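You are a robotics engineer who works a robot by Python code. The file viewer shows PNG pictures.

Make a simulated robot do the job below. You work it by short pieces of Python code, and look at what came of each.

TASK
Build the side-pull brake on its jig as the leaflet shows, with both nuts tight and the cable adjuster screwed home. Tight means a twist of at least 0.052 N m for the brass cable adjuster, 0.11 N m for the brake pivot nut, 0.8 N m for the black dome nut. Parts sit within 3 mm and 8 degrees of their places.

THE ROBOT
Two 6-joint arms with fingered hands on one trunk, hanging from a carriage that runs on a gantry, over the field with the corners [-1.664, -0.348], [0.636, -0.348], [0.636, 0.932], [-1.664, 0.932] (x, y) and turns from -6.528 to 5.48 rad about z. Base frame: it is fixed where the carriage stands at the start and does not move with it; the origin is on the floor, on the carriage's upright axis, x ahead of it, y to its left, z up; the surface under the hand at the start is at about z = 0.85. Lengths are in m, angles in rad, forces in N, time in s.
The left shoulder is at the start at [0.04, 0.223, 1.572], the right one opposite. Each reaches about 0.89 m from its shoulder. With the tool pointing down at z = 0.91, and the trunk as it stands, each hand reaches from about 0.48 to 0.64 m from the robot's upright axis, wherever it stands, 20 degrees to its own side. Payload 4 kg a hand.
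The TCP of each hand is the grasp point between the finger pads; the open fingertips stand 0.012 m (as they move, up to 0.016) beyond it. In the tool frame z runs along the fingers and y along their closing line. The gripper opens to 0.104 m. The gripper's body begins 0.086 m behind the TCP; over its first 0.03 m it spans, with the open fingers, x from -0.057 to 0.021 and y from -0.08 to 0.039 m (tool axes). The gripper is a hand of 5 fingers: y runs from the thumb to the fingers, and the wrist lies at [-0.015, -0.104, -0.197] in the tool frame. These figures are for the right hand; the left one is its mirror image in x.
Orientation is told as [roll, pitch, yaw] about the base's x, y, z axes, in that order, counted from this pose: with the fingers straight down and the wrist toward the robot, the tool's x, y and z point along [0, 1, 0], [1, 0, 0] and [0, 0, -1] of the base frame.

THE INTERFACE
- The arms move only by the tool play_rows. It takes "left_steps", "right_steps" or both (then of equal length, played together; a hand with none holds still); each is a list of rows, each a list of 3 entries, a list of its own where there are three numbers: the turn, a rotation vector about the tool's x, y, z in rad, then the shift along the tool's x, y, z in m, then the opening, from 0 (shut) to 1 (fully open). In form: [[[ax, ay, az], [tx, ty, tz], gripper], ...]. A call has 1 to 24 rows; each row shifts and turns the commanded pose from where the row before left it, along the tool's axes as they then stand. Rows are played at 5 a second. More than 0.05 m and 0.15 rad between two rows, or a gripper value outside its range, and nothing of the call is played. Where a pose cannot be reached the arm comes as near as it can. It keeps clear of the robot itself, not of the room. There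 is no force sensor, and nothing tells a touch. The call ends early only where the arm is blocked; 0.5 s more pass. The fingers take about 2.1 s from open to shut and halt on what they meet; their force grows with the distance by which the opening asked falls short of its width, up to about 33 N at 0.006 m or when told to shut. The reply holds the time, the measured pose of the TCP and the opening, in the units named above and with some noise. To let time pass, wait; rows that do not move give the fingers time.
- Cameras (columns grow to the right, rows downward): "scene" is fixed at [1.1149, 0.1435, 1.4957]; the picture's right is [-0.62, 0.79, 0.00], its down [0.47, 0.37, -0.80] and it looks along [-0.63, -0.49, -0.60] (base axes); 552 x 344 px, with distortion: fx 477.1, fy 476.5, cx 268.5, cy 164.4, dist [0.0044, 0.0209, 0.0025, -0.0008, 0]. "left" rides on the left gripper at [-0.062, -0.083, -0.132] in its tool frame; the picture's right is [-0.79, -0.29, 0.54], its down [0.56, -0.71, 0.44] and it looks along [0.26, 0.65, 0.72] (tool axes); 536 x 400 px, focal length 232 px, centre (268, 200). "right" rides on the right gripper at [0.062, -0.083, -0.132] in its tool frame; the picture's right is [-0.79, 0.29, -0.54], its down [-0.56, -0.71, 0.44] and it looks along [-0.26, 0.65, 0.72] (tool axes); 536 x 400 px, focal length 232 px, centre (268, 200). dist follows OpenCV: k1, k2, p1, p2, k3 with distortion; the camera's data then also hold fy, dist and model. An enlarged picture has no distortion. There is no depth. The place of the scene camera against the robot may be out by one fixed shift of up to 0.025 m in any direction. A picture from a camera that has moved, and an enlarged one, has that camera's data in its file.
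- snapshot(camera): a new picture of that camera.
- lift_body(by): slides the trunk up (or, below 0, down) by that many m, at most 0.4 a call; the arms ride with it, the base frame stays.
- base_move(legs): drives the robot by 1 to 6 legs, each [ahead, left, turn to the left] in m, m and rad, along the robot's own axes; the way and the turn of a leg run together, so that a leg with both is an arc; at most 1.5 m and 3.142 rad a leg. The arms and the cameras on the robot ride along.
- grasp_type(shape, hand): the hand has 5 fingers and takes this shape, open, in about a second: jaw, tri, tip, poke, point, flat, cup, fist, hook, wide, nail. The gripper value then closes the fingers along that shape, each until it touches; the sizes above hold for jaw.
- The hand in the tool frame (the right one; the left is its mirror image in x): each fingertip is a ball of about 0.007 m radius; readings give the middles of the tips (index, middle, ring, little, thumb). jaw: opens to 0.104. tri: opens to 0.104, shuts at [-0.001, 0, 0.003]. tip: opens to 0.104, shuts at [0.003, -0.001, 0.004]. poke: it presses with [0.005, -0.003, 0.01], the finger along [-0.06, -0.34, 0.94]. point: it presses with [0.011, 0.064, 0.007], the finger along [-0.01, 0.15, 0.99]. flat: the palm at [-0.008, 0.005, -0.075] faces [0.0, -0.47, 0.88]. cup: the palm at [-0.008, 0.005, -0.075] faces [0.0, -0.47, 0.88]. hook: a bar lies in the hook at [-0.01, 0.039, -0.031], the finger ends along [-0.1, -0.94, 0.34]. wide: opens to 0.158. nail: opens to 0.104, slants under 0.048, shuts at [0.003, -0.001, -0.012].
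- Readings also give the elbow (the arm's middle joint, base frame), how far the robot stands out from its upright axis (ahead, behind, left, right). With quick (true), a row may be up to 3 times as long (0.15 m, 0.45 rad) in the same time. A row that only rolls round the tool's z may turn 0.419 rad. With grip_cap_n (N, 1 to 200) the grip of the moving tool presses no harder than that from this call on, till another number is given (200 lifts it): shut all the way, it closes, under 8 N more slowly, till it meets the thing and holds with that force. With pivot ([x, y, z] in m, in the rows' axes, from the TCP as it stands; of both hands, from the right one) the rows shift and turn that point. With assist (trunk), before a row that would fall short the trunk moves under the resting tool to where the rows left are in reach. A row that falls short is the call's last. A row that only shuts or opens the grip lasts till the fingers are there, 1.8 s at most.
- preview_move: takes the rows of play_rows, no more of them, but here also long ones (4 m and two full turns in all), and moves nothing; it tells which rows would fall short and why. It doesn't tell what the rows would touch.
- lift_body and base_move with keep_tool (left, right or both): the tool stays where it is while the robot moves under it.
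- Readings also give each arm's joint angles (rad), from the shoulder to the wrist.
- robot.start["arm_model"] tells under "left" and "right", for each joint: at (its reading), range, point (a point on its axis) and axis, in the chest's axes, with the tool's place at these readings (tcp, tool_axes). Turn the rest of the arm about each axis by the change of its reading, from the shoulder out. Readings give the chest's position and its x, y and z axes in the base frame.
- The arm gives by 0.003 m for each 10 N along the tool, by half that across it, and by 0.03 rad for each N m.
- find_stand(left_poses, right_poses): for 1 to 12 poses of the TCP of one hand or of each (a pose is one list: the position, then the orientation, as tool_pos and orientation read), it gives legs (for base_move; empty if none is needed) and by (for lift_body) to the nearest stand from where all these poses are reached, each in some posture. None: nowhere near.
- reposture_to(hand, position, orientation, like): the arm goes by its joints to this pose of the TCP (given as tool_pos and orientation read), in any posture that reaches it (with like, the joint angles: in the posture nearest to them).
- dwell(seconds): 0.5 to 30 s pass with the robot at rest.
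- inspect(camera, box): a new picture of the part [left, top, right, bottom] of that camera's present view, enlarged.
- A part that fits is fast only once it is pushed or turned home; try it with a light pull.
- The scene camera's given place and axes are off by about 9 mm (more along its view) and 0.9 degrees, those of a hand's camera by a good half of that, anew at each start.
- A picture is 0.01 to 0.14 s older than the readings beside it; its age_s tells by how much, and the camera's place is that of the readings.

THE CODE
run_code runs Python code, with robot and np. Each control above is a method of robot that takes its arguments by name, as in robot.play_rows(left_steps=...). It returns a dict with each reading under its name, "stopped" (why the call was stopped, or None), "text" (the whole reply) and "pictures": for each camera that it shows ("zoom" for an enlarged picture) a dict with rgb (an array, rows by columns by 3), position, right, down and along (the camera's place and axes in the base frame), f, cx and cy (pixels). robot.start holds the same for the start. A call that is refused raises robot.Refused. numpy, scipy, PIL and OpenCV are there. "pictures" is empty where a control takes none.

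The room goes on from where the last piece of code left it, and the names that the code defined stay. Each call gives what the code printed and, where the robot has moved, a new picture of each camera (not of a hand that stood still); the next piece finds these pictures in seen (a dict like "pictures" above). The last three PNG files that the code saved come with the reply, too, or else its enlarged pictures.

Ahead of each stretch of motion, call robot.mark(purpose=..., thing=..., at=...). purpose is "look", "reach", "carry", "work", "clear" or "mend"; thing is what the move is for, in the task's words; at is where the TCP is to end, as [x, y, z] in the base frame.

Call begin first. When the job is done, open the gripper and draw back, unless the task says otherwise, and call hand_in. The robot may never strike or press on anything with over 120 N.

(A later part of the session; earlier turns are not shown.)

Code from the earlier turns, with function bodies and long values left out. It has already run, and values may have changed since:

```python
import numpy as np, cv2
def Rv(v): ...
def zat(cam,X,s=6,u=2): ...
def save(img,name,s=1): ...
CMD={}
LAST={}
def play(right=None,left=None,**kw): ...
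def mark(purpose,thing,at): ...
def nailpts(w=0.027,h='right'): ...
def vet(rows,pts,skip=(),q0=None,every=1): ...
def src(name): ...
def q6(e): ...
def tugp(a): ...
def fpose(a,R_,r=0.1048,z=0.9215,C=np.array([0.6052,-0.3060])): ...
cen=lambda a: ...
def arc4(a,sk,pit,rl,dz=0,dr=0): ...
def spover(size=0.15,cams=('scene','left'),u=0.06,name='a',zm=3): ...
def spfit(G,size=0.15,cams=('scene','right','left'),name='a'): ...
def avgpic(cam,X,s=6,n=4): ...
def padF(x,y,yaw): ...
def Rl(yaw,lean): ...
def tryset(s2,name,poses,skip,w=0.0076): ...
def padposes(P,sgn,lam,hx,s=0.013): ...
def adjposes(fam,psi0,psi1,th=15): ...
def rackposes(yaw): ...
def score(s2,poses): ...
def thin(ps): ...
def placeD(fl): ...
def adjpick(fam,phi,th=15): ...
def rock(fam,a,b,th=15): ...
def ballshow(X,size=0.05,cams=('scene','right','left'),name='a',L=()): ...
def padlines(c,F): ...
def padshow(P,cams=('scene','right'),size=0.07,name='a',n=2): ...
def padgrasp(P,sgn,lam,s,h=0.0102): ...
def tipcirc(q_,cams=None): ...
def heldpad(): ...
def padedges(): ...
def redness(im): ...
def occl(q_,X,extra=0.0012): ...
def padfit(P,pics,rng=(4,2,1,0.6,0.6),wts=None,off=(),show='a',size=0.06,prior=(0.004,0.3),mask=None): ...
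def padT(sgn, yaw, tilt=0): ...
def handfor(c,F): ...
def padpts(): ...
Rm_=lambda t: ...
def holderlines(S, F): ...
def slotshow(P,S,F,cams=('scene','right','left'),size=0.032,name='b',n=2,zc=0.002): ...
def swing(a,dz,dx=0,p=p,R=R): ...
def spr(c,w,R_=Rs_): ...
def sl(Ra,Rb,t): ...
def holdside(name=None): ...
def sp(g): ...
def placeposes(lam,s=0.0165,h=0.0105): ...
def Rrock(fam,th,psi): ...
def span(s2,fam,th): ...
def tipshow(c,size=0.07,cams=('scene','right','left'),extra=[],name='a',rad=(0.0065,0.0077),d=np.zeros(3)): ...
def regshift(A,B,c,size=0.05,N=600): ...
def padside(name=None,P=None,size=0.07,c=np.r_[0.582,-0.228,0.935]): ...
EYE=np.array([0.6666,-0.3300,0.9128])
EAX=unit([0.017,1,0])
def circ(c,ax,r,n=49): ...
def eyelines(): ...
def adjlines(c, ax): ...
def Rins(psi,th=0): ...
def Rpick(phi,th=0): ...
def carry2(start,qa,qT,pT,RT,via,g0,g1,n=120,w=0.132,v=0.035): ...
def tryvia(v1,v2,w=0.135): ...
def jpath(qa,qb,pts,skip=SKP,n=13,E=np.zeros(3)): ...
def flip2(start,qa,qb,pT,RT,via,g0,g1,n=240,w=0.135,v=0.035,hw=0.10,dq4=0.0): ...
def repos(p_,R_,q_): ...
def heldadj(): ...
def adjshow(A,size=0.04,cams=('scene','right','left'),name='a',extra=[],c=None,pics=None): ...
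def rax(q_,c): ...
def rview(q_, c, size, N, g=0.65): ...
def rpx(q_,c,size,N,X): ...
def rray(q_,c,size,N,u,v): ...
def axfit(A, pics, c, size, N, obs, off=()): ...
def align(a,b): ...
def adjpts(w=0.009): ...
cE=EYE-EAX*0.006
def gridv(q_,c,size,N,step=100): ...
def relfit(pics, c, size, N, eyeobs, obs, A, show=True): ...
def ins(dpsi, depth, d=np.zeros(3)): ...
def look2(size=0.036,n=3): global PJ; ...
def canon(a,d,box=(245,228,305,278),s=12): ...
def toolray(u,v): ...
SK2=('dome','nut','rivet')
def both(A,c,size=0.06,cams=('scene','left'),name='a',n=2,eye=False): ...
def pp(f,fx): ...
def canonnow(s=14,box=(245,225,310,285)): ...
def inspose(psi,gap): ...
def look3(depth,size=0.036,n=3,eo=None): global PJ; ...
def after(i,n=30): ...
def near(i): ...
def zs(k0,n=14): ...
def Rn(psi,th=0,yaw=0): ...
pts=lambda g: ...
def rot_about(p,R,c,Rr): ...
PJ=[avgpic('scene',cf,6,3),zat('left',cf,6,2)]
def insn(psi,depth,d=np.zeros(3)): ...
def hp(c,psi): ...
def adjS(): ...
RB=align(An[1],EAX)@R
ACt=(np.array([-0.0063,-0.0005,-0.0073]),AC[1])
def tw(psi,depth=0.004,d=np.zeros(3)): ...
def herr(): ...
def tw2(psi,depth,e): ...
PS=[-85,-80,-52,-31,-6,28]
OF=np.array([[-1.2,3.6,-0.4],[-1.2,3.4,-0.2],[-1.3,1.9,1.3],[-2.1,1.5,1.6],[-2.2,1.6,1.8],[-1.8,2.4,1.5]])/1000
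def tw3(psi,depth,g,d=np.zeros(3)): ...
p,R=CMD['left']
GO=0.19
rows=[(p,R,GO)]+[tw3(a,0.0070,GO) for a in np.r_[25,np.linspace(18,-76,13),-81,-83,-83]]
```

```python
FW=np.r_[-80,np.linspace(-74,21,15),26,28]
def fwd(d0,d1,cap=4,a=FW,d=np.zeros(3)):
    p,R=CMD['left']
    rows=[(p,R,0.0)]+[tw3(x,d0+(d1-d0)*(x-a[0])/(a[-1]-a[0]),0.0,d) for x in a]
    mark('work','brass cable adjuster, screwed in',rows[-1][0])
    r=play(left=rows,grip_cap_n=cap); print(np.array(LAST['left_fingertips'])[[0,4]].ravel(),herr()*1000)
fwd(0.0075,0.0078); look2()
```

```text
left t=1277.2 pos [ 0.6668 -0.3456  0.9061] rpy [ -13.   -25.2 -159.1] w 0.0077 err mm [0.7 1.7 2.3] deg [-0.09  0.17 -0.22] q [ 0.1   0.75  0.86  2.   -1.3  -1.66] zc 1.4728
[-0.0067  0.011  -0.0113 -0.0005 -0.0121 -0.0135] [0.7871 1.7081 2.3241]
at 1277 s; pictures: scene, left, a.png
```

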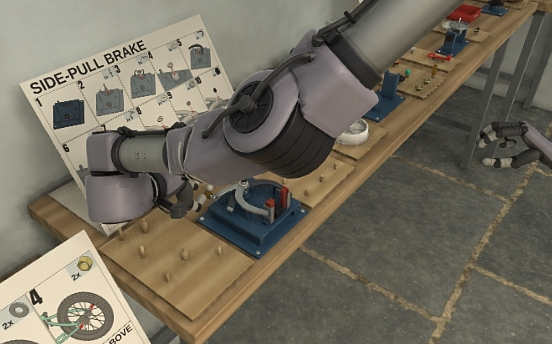

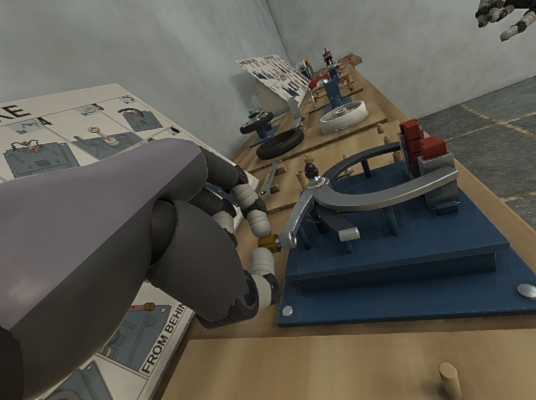

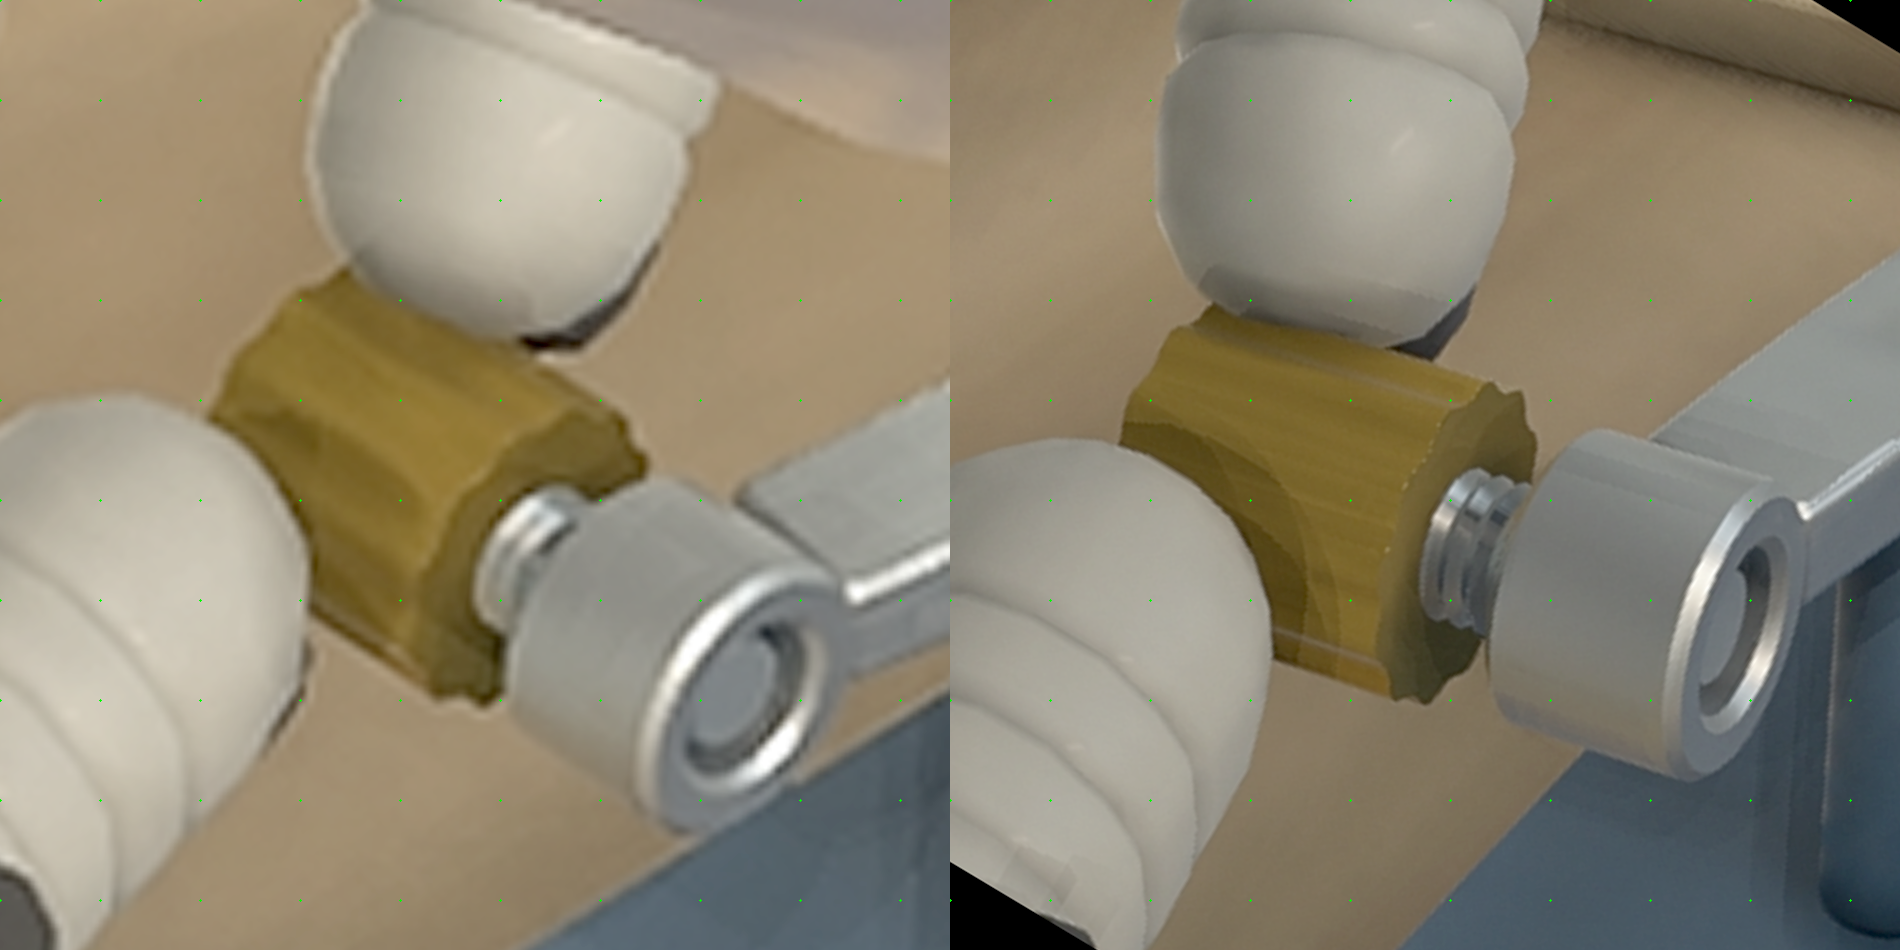

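```python
BW=np.r_[25,np.linspace(18,-76,13),-81,-83]
def bwd(d0,a=BW,d=np.zeros(3)):
    p,R=CMD['left']; rows=[(p,R,GO)]+[tw3(x,d0,GO,d) for x in a]
    mark('work','brass cable adjuster, new grip for the next twist',rows[-1][0])
    r=play(left=rows); print(np.array(LAST['left_fingertips'])[[0,4]].ravel(),herr()*1000)
PJ0=PJ; bwd(0.0072); look2(); PJ1=PJ
```

```text
left t=1281.9 pos [ 0.6735 -0.3465  0.9135] rpy [  70.6   69.2 -106.3] w 0.0199 err mm [-1.8  2.7 -0.4] deg [-0.04 -0.05 -0.15] q [ 0.27  0.05  0.89 -0.79 -1.43 -0.68] zc 1.4728
[-0.0074  0.0171 -0.0117 -0.0009 -0.0181 -0.0127] [-1.8255  2.6867 -0.3979]
at 1282 s; pictures: scene, left, a.png
```

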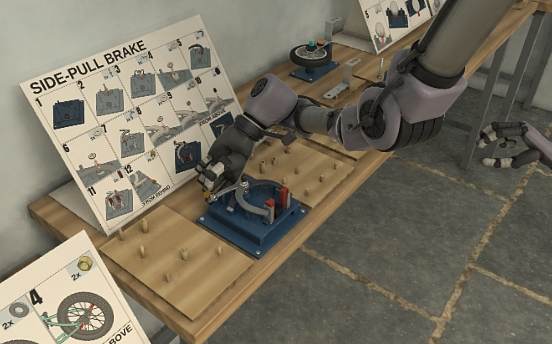

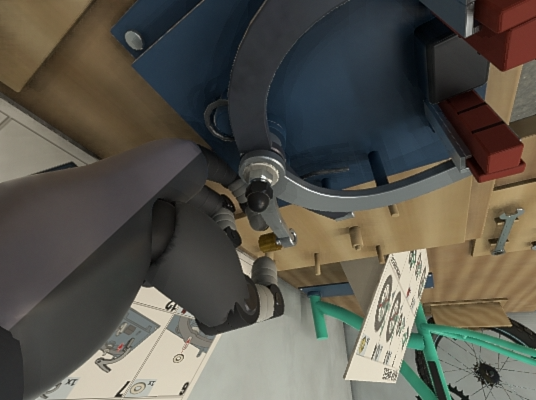

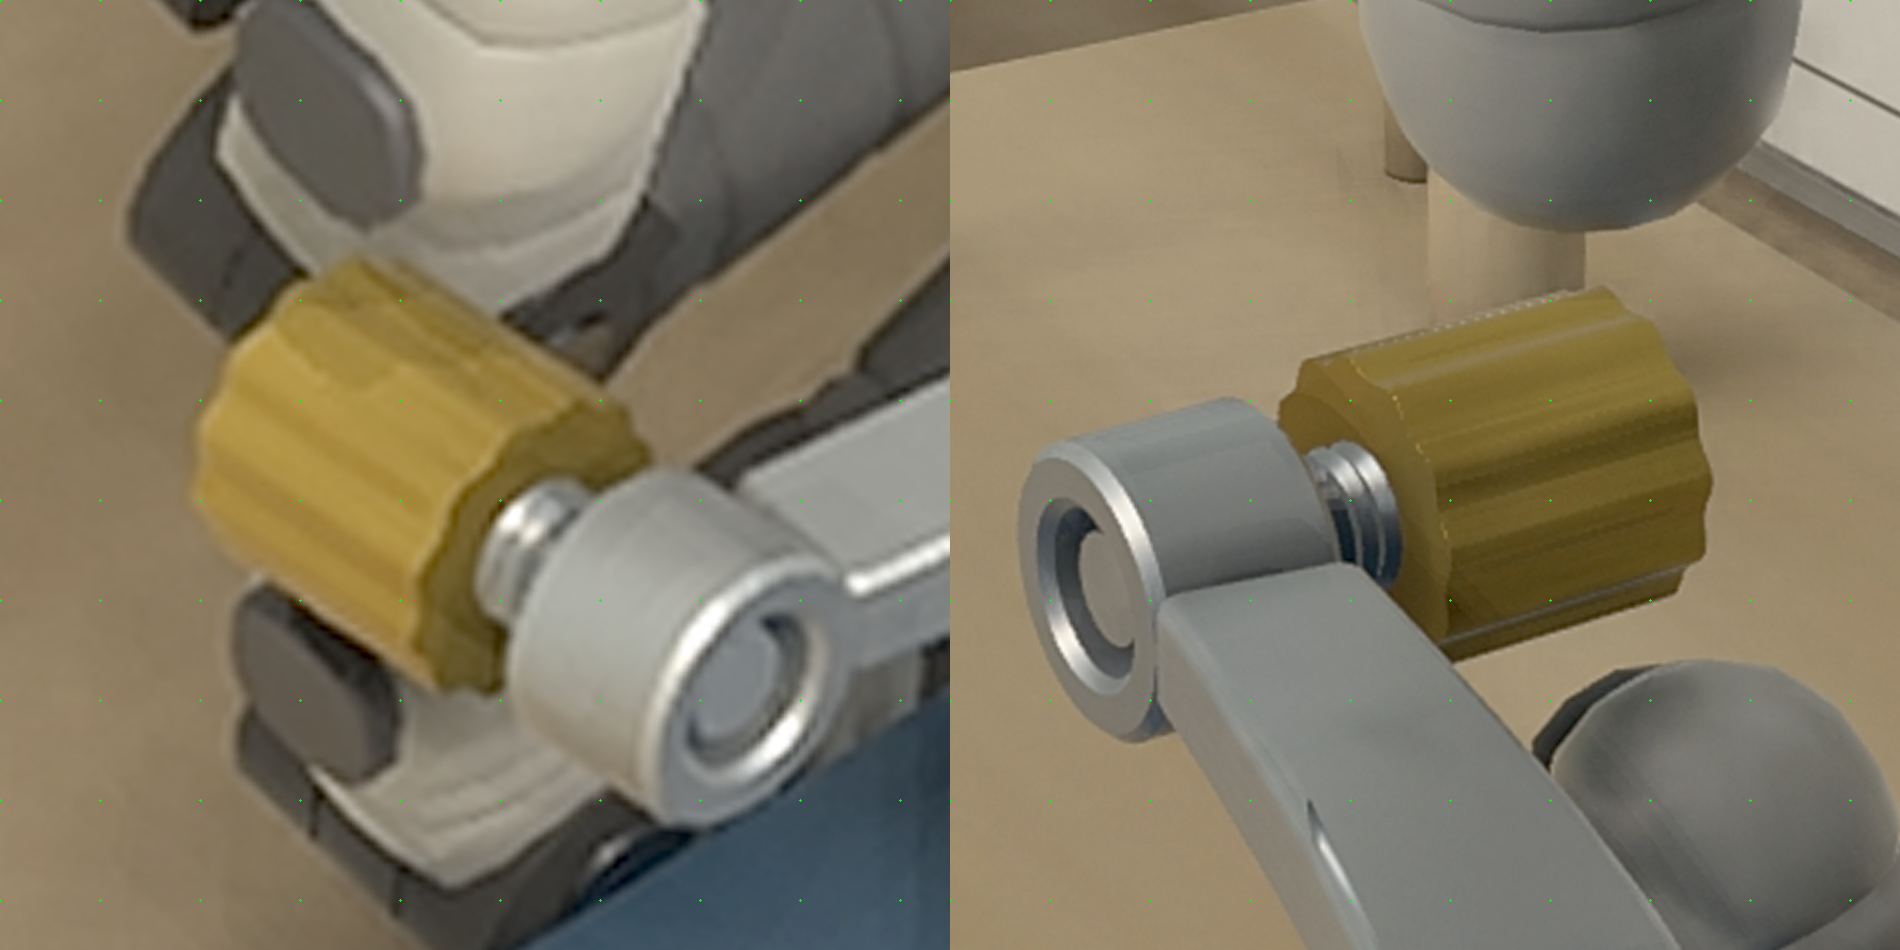

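```python
def fwd(d0,d1,cap=4,a=FW,x0=np.zeros(3),x1=np.zeros(3),pre=True):
    p,R=CMD['left']; s=(a-a[0])/(a[-1]-a[0]); p0=tw3(BW[-1],d0,0,x0)
    rows=([(p0[0],p0[1],GO*0.8)] if pre else [])+[p0]+[tw3(x,d0+(d1-d0)*k,0.0,x0+(x1-x0)*k) for x,k in zip(a,s)]
    mark('work','brass cable adjuster, screwed in',rows[-1][0])
    r=play(left=rows,grip_cap_n=cap); print(np.array(LAST['left_fingertips'])[[0,4]].ravel(),herr()*1000)
fwd(0.0087,0.0062,x0=np.array([0.0012,0,-0.0003]),x1=np.array([-0.0006,0,-0.0008])); look2()
```

```text
left t=1287.2 pos [ 0.6648 -0.3478  0.9035] rpy [ -13.   -25.4 -159.1] w 0.0103 err mm [-0.7  1.   0.5] deg [-0.16  0.34 -0.21] q [ 0.13  0.74  0.82  2.   -1.31 -1.68] zc 1.4729
[-0.0069  0.0122 -0.0121  0.0001 -0.0102 -0.0143] [-0.6176  1.0336  0.4505]
at 1287 s; pictures: scene, left, a.png
```

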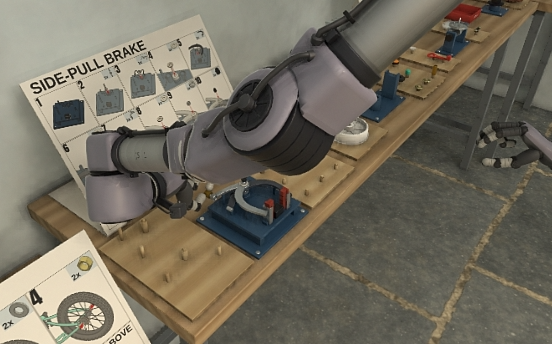

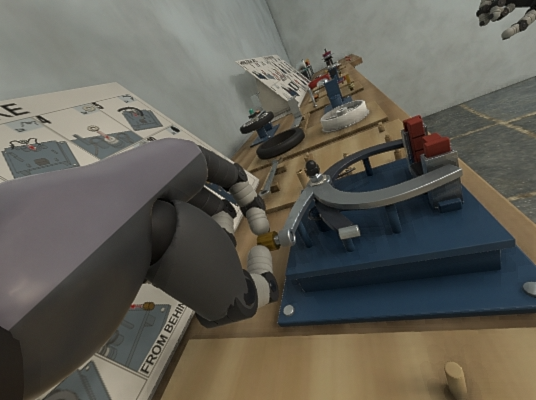

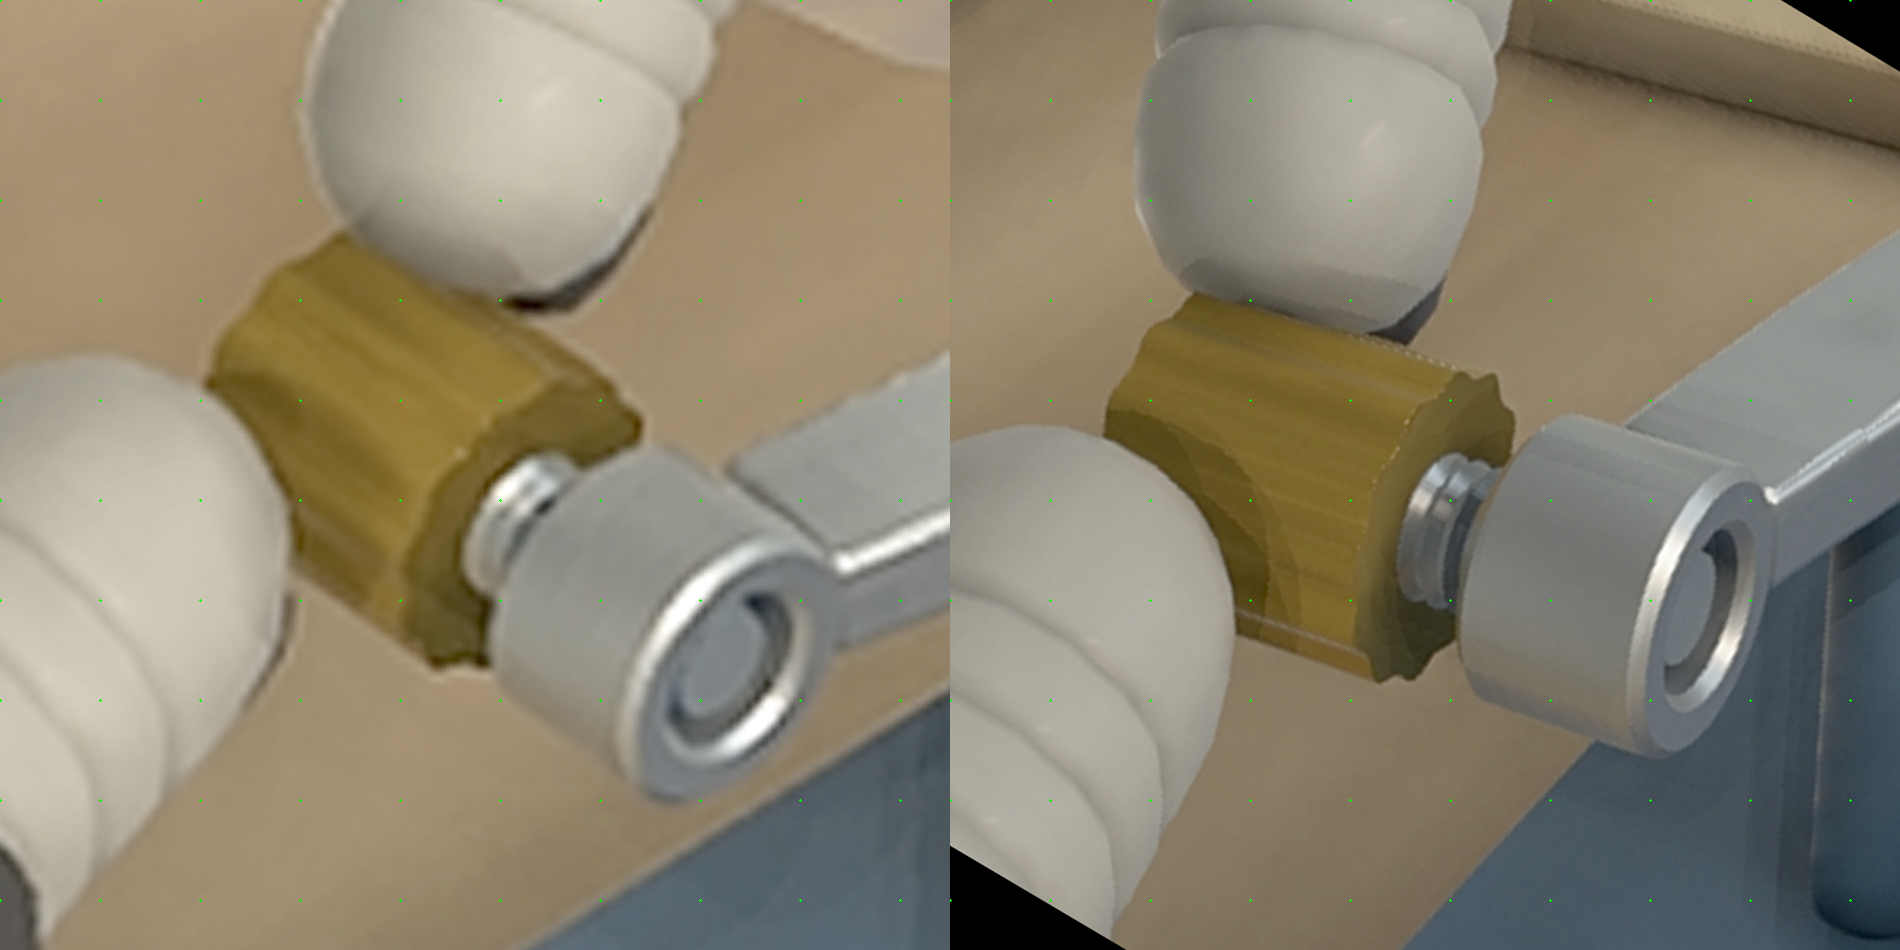

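```python
HIST=[PJ1]
def tile(PJ_,N=470,size=0.03): return np.hstack([gridv(q_,cE+EAX*0.002,size,N) for q_ in PJ_])
def cyc(d0,d1,x0,x1,cap=4):
    bwd(d0,d=x0); P_=[avgpic('scene',cE,6,2),zat('left',cE,6,1)]; HIST.append(P_)
    fwd(d0,d1,x0=x0,x1=x1,pre=False,cap=cap); Q_=[avgpic('scene',cE,6,2),zat('left',cE,6,1)]
    return np.hstack([tile(P_),tile(Q_)])
X0=np.array([0.0008,0,-0.0002]); X1=np.array([-0.0003,0,-0.0008])
save(np.vstack([cyc(0.0082,0.0072,X0,X1),cyc(0.0084,0.0074,X0,X1)]),'a')
```

```text
left t=1291.9 pos [ 0.6751 -0.3463  0.9131] rpy [  70.6   69.  -106.5] w 0.0206 err mm [-1.   1.8 -0.6] deg [-0.29 -0.01 -0.34] q [ 0.26  0.05  0.89 -0.79 -1.43 -0.68] zc 1.4728
[-0.0063  0.0158 -0.0117 -0.0005 -0.0182 -0.0128] [-0.9354  1.8476 -0.6473]
left t=1296.6 pos [ 0.6648 -0.3455  0.9055] rpy [ -12.8  -25.4 -159. ] w 0.0079 err mm [-0.9  2.4  2.5] deg [-0.25  0.3  -0.11] q [ 0.11  0.75  0.85  2.01 -1.3  -1.67] zc 1.4729
[-0.0074  0.0105 -0.0109 -0.001  -0.0123 -0.014 ] [-0.8918  2.4384  2.4615]
left t=1301.3 pos [ 0.6749 -0.347   0.9145] rpy [  70.4   69.1 -106.7] w 0.02 err mm [-1.2  0.9  0.8] deg [-0.19  0.05 -0.37] q [ 0.26  0.06  0.9  -0.79 -1.43 -0.69] zc 1.4728
[-0.0074  0.0158 -0.0124 -0.0012 -0.0175 -0.0129] [-1.1721  0.9732  0.7746]
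left t=1306.3 pos [ 0.6665 -0.3476  0.9061] rpy [ -13.   -25.3 -159.1] w 0.0099 err mm [0.7 0.1 3.1] deg [-0.1   0.27 -0.28] q [ 0.12  0.74  0.83  2.   -1.31 -1.68] zc 1.4729
[-0.0071  0.013  -0.0121 -0.0006 -0.0095 -0.0139] [0.7433 0.0665 3.085 ]
at 1306 s; pictures: scene, a.png
```

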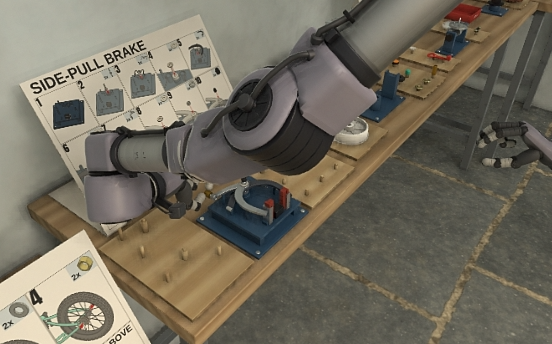

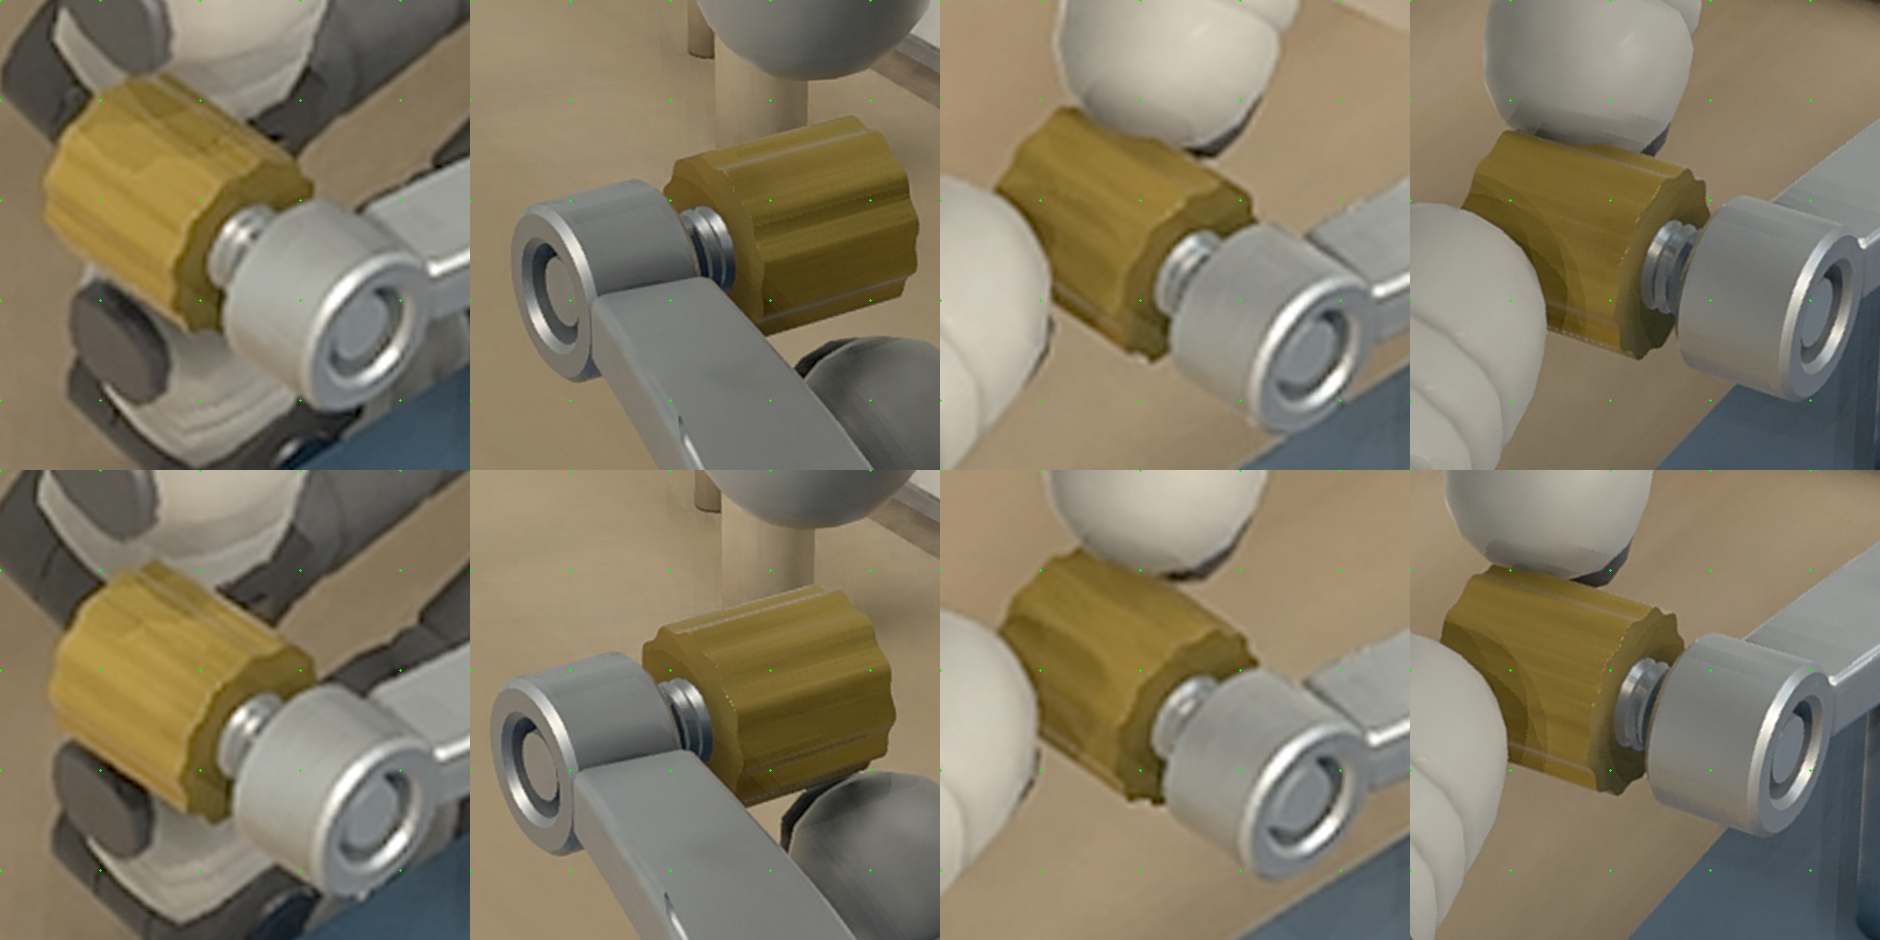

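```python
ims=[rview(P_[1],cE+EAX*0.002,0.036,1400) for P_ in HIST]
g=[cv2.cvtColor(i,cv2.COLOR_RGB2GRAY).astype(np.float32) for i in ims]
# register on the eye's body and lever
T0=g[0][620:1000,170:640]; out=[]
for i,im in zip(g,ims):
    m=cv2.matchTemplate(i,T0,cv2.TM_CCOEFF_NORMED); y,x=np.unravel_index(m.argmax(),m.shape); print(x-170,y-620,m.max())
    M=np.float32([[1,0,170-x],[0,1,620-y]]); w=cv2.warpAffine(im,M,(1400,1400))[380:1130,120:1260].copy()
    for u in range(0,1140,50): cv2.line(w,(u,0),(u,749),(0,255,0) if u%100==0 else (0,120,0),1)
    out.append(w[150:620])
save(np.vstack(out),'a')
```

```text
0 0 1.0
45 -8 0.9844098
-3 2 0.95230573
at 1306 s; pictures: a.png
```

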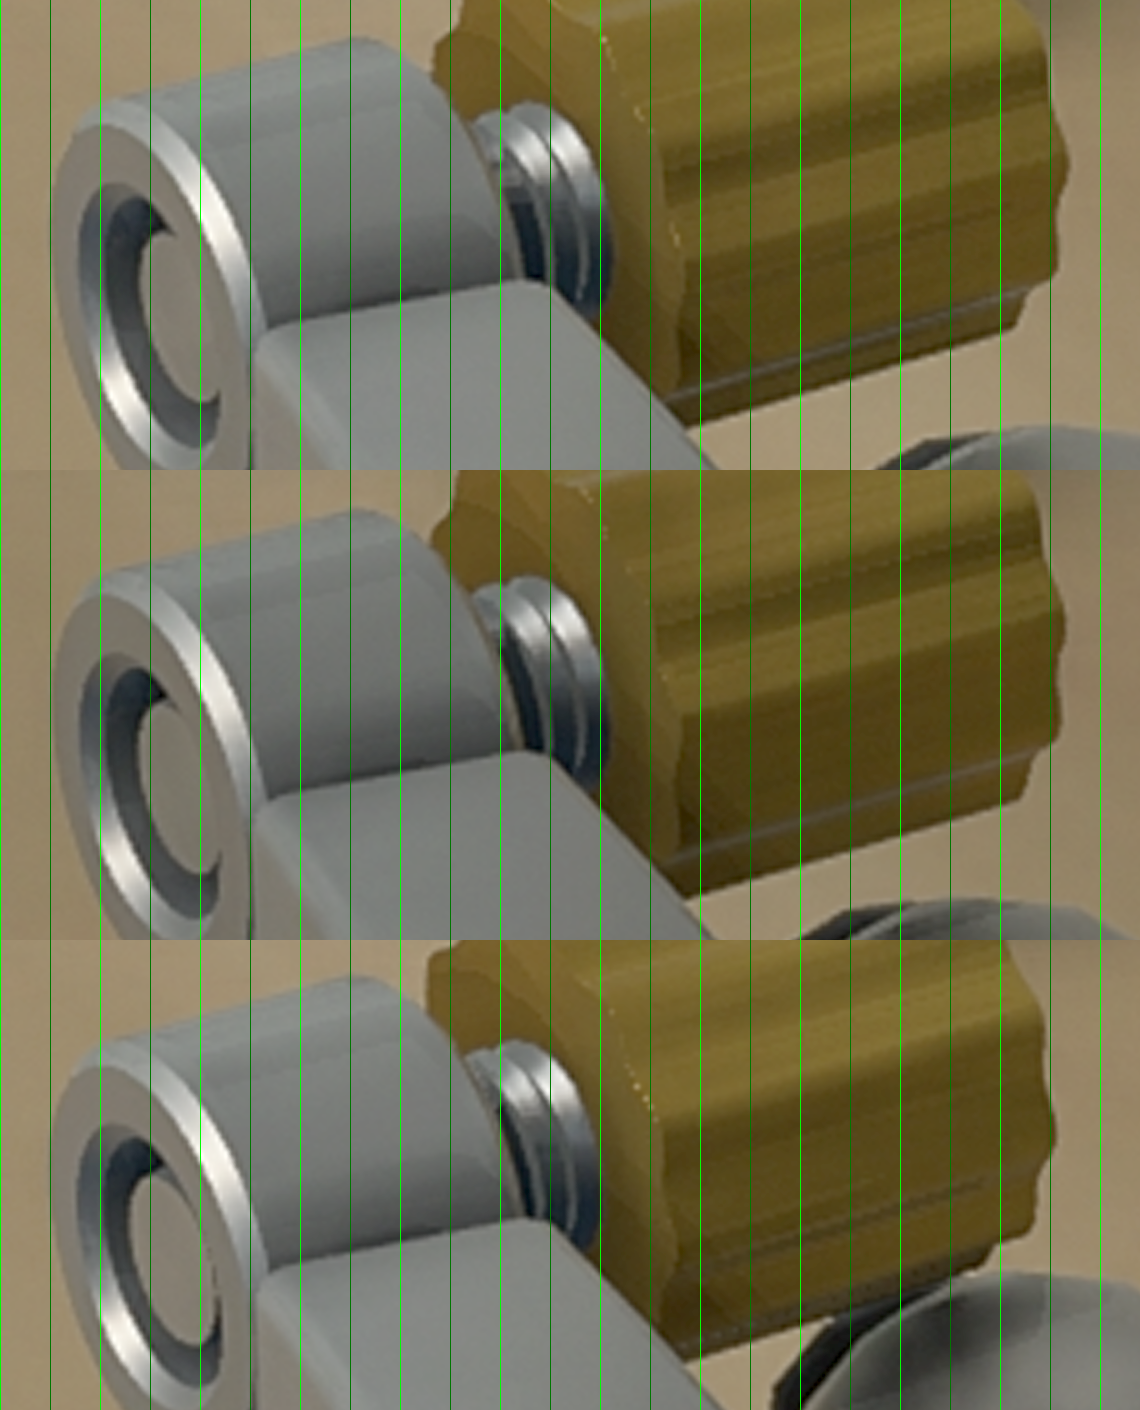

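```python
for k in range(3):
    r=robot.snapshot(camera='left'); print([ (k_,r[k_]) for k_ in r if k_ in('left_tool_pos','left_orientation','time')], r['pictures']['left']['position'])
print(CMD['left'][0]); src('meas'); src('upd')
save(canonnow(14),'b'); look2()
```

```text
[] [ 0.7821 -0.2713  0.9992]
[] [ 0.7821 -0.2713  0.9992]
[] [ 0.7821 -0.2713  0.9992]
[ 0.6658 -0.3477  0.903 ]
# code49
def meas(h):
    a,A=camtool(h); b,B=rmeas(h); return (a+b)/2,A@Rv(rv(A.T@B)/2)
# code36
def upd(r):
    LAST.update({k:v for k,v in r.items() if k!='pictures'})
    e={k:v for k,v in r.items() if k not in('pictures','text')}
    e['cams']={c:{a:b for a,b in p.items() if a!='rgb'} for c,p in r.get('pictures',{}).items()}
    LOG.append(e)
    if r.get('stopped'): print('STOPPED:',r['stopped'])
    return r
at 1306 s; pictures: b.png, a.png
```

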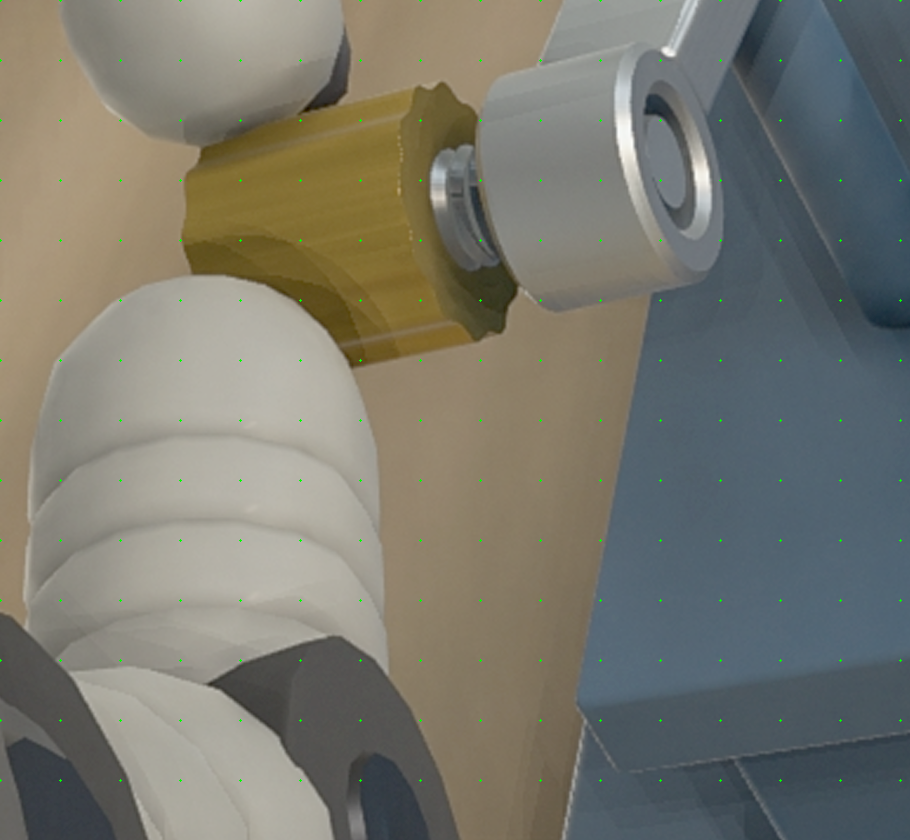

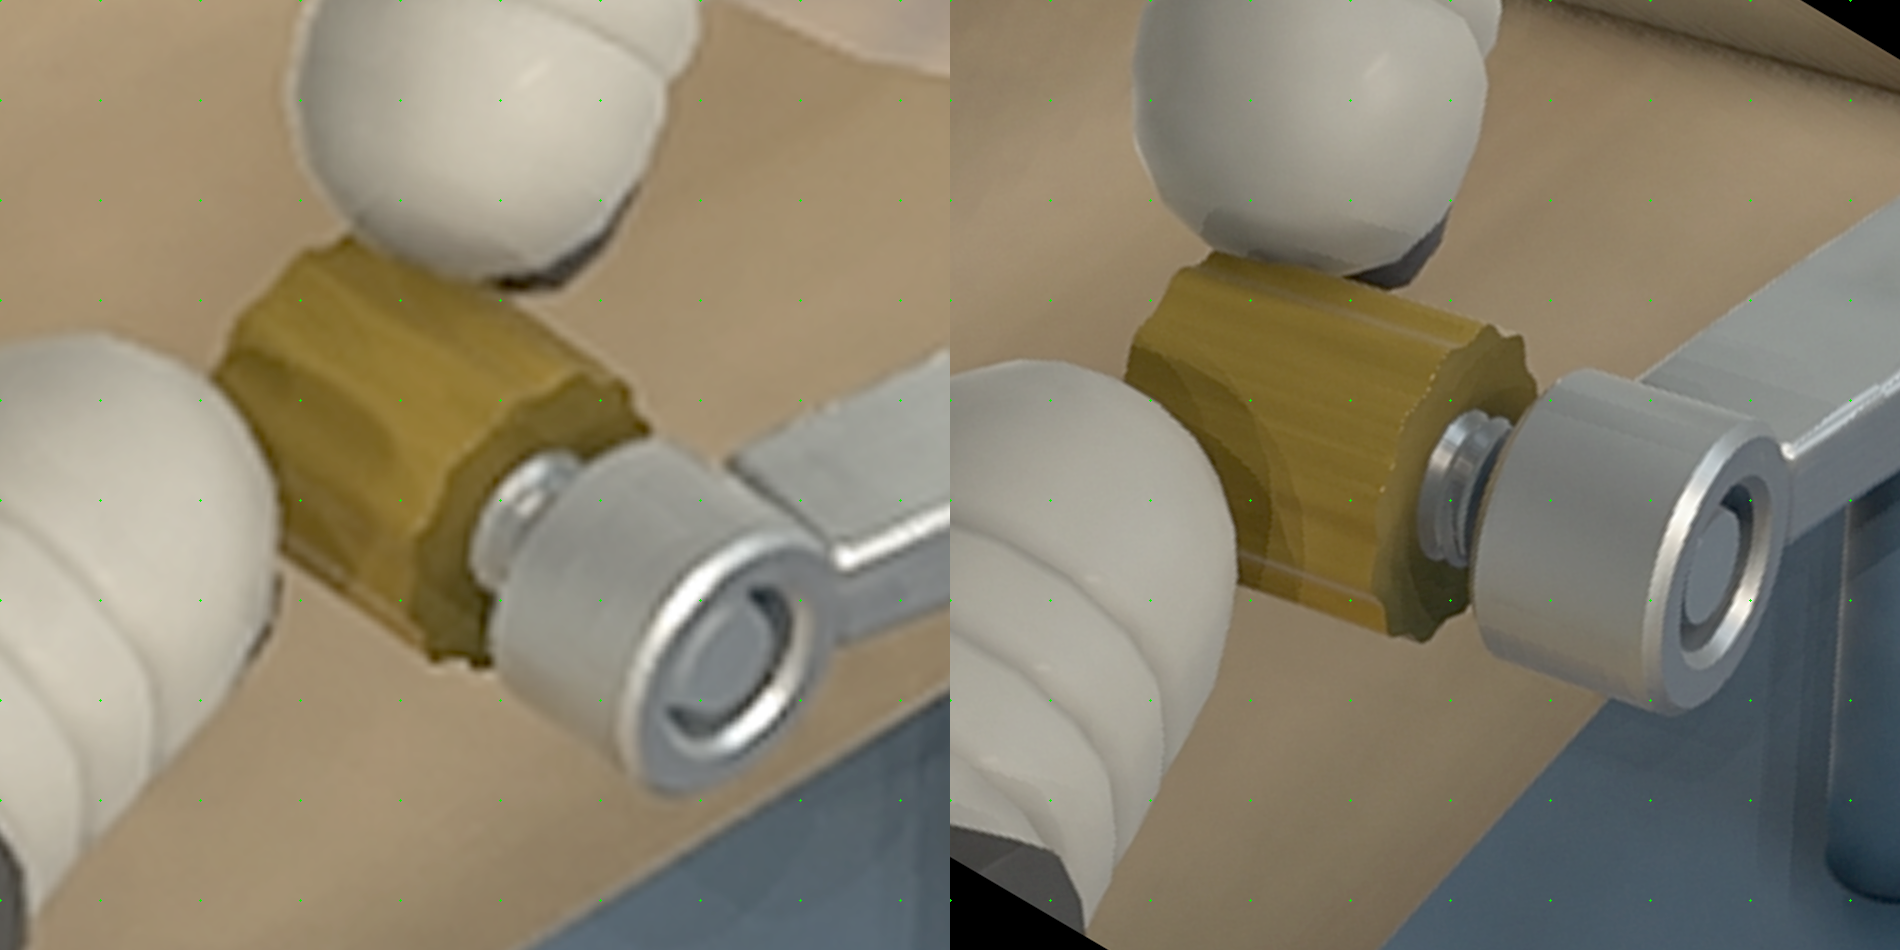

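```python
X0=np.array([0.0008,0,-0.0008]); X1=np.array([-0.0006,0,-0.0016])
save(np.vstack([cyc(0.0106,0.0096,X0,X1,6),cyc(0.0108,0.0098,X0,X1,6)]),'a')
```

```text
left t=1311.1 pos [ 0.6751 -0.3448  0.9141] rpy [  69.7   69.3 -107.4] w 0.021 err mm [-1.1  1.   1. ] deg [ 0.07  0.22 -0.46] q [ 0.26  0.05  0.91 -0.78 -1.43 -0.7 ] zc 1.4728
[-0.0065  0.0181 -0.0119  0.0001 -0.0177 -0.0131] [-1.0146  1.0414  1.0563]
left t=1316.2 pos [ 0.6656 -0.3441  0.9044] rpy [ -13.   -25.1 -159. ] w 0.0095 err mm [0.1 1.3 2.2] deg [-0.04  0.07 -0.19] q [ 0.11  0.75  0.86  2.   -1.3  -1.67] zc 1.4728
[-0.0069  0.013  -0.0119  0.001  -0.0088 -0.014 ] [0.1547 1.3187 2.231 ]
left t=1320.7 pos [ 0.6747 -0.3456  0.9143] rpy [  69.6   69.  -107.4] w 0.0196 err mm [-1.4 -0.   1.2] deg [-0.16  0.36 -0.28] q [ 0.26  0.05  0.91 -0.78 -1.43 -0.69] zc 1.4728
[-0.0067  0.0156 -0.0118 -0.0006 -0.0181 -0.0127] [-1.4223  0.032   1.262 ]
left t=1325.4 pos [ 0.665  -0.3437  0.9046] rpy [ -13.   -25.3 -159.1] w 0.0088 err mm [-0.5  1.6  2.4] deg [-0.07  0.33 -0.26] q [ 0.1   0.75  0.86  2.01 -1.3  -1.67] zc 1.4728
[-0.0075  0.0123 -0.0115 -0.0003 -0.0101 -0.0143] [-0.4694  1.5585  2.4148]
at 1325 s; pictures: scene, left, a.png
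```

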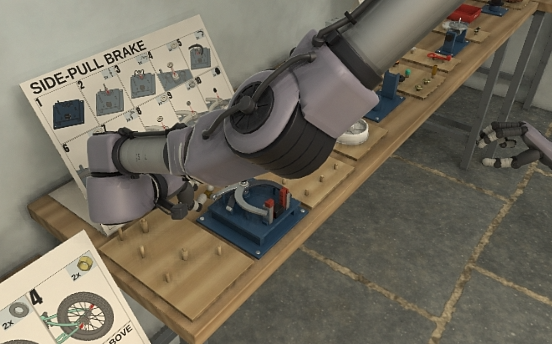

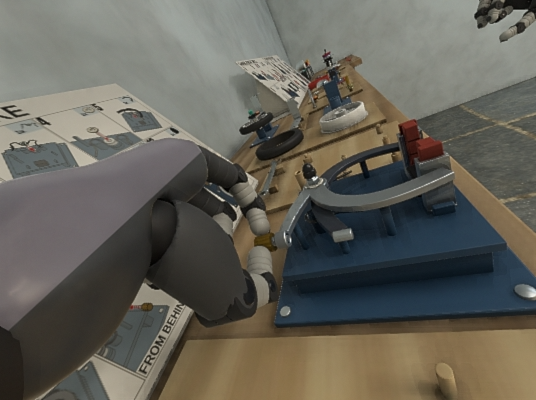

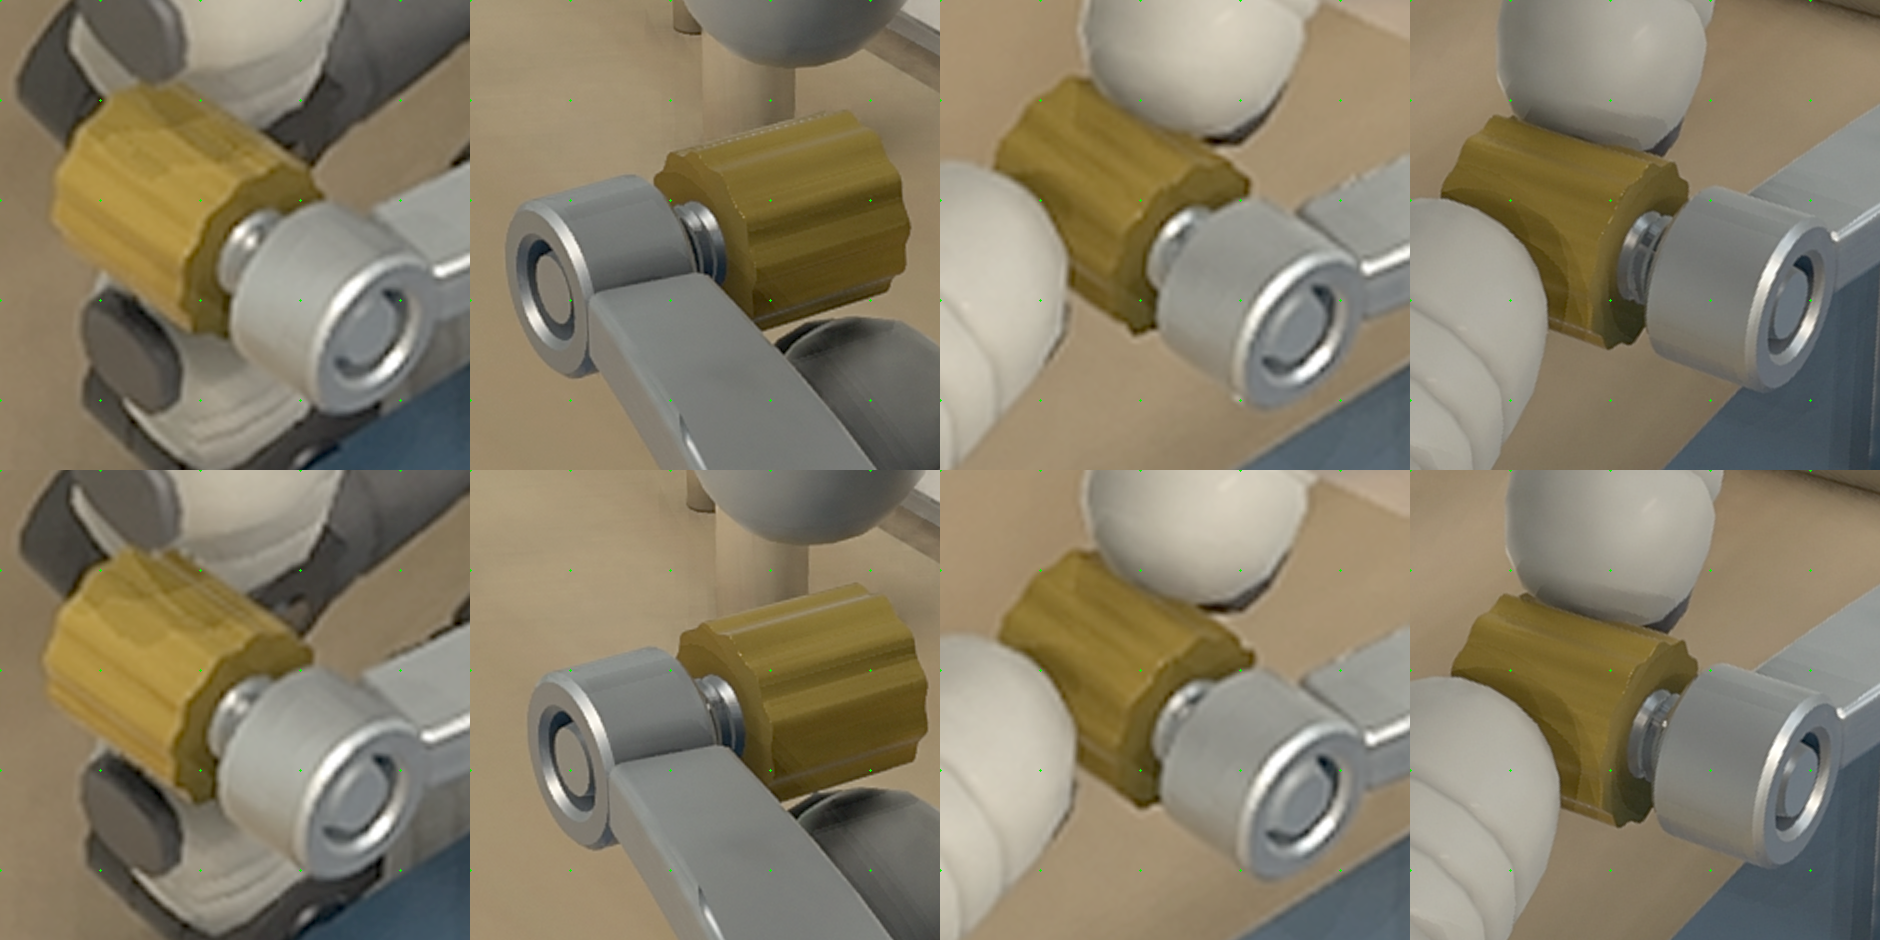

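```python
def prog(idx,name='a',k=1):
    out=[]
    for j in idx:
        im=rview(HIST[j][1],cE+EAX*0.002,0.036,1400); i=cv2.cvtColor(im,cv2.COLOR_RGB2GRAY).astype(np.float32)
        m=cv2.matchTemplate(i,T0,cv2.TM_CCOEFF_NORMED,mask=MK); m[~np.isfinite(m)]=0; m[m>1.001]=0; m[:500]=0; m[750:]=0; m[:,330:]=0; y,x=np.unravel_index(m.argmax(),m.shape)
        w=cv2.warpAffine(im,np.float32([[1,0,170-x],[0,1,620-y]]),(1400,1400))[380:1130,120:1260].copy()
        for u in range(0,1140,50): cv2.line(w,(u,0),(u,749),(0,255,0) if u%100==0 else (0,120,0),1)
        out.append(w[260:540])
    save(np.vstack(out),name)
MK=np.ones(T0.shape,np.float32); MK[90:380,20:190]=0
prog([2,3,4])
```

```text
at 1325 s; pictures: a.png
```

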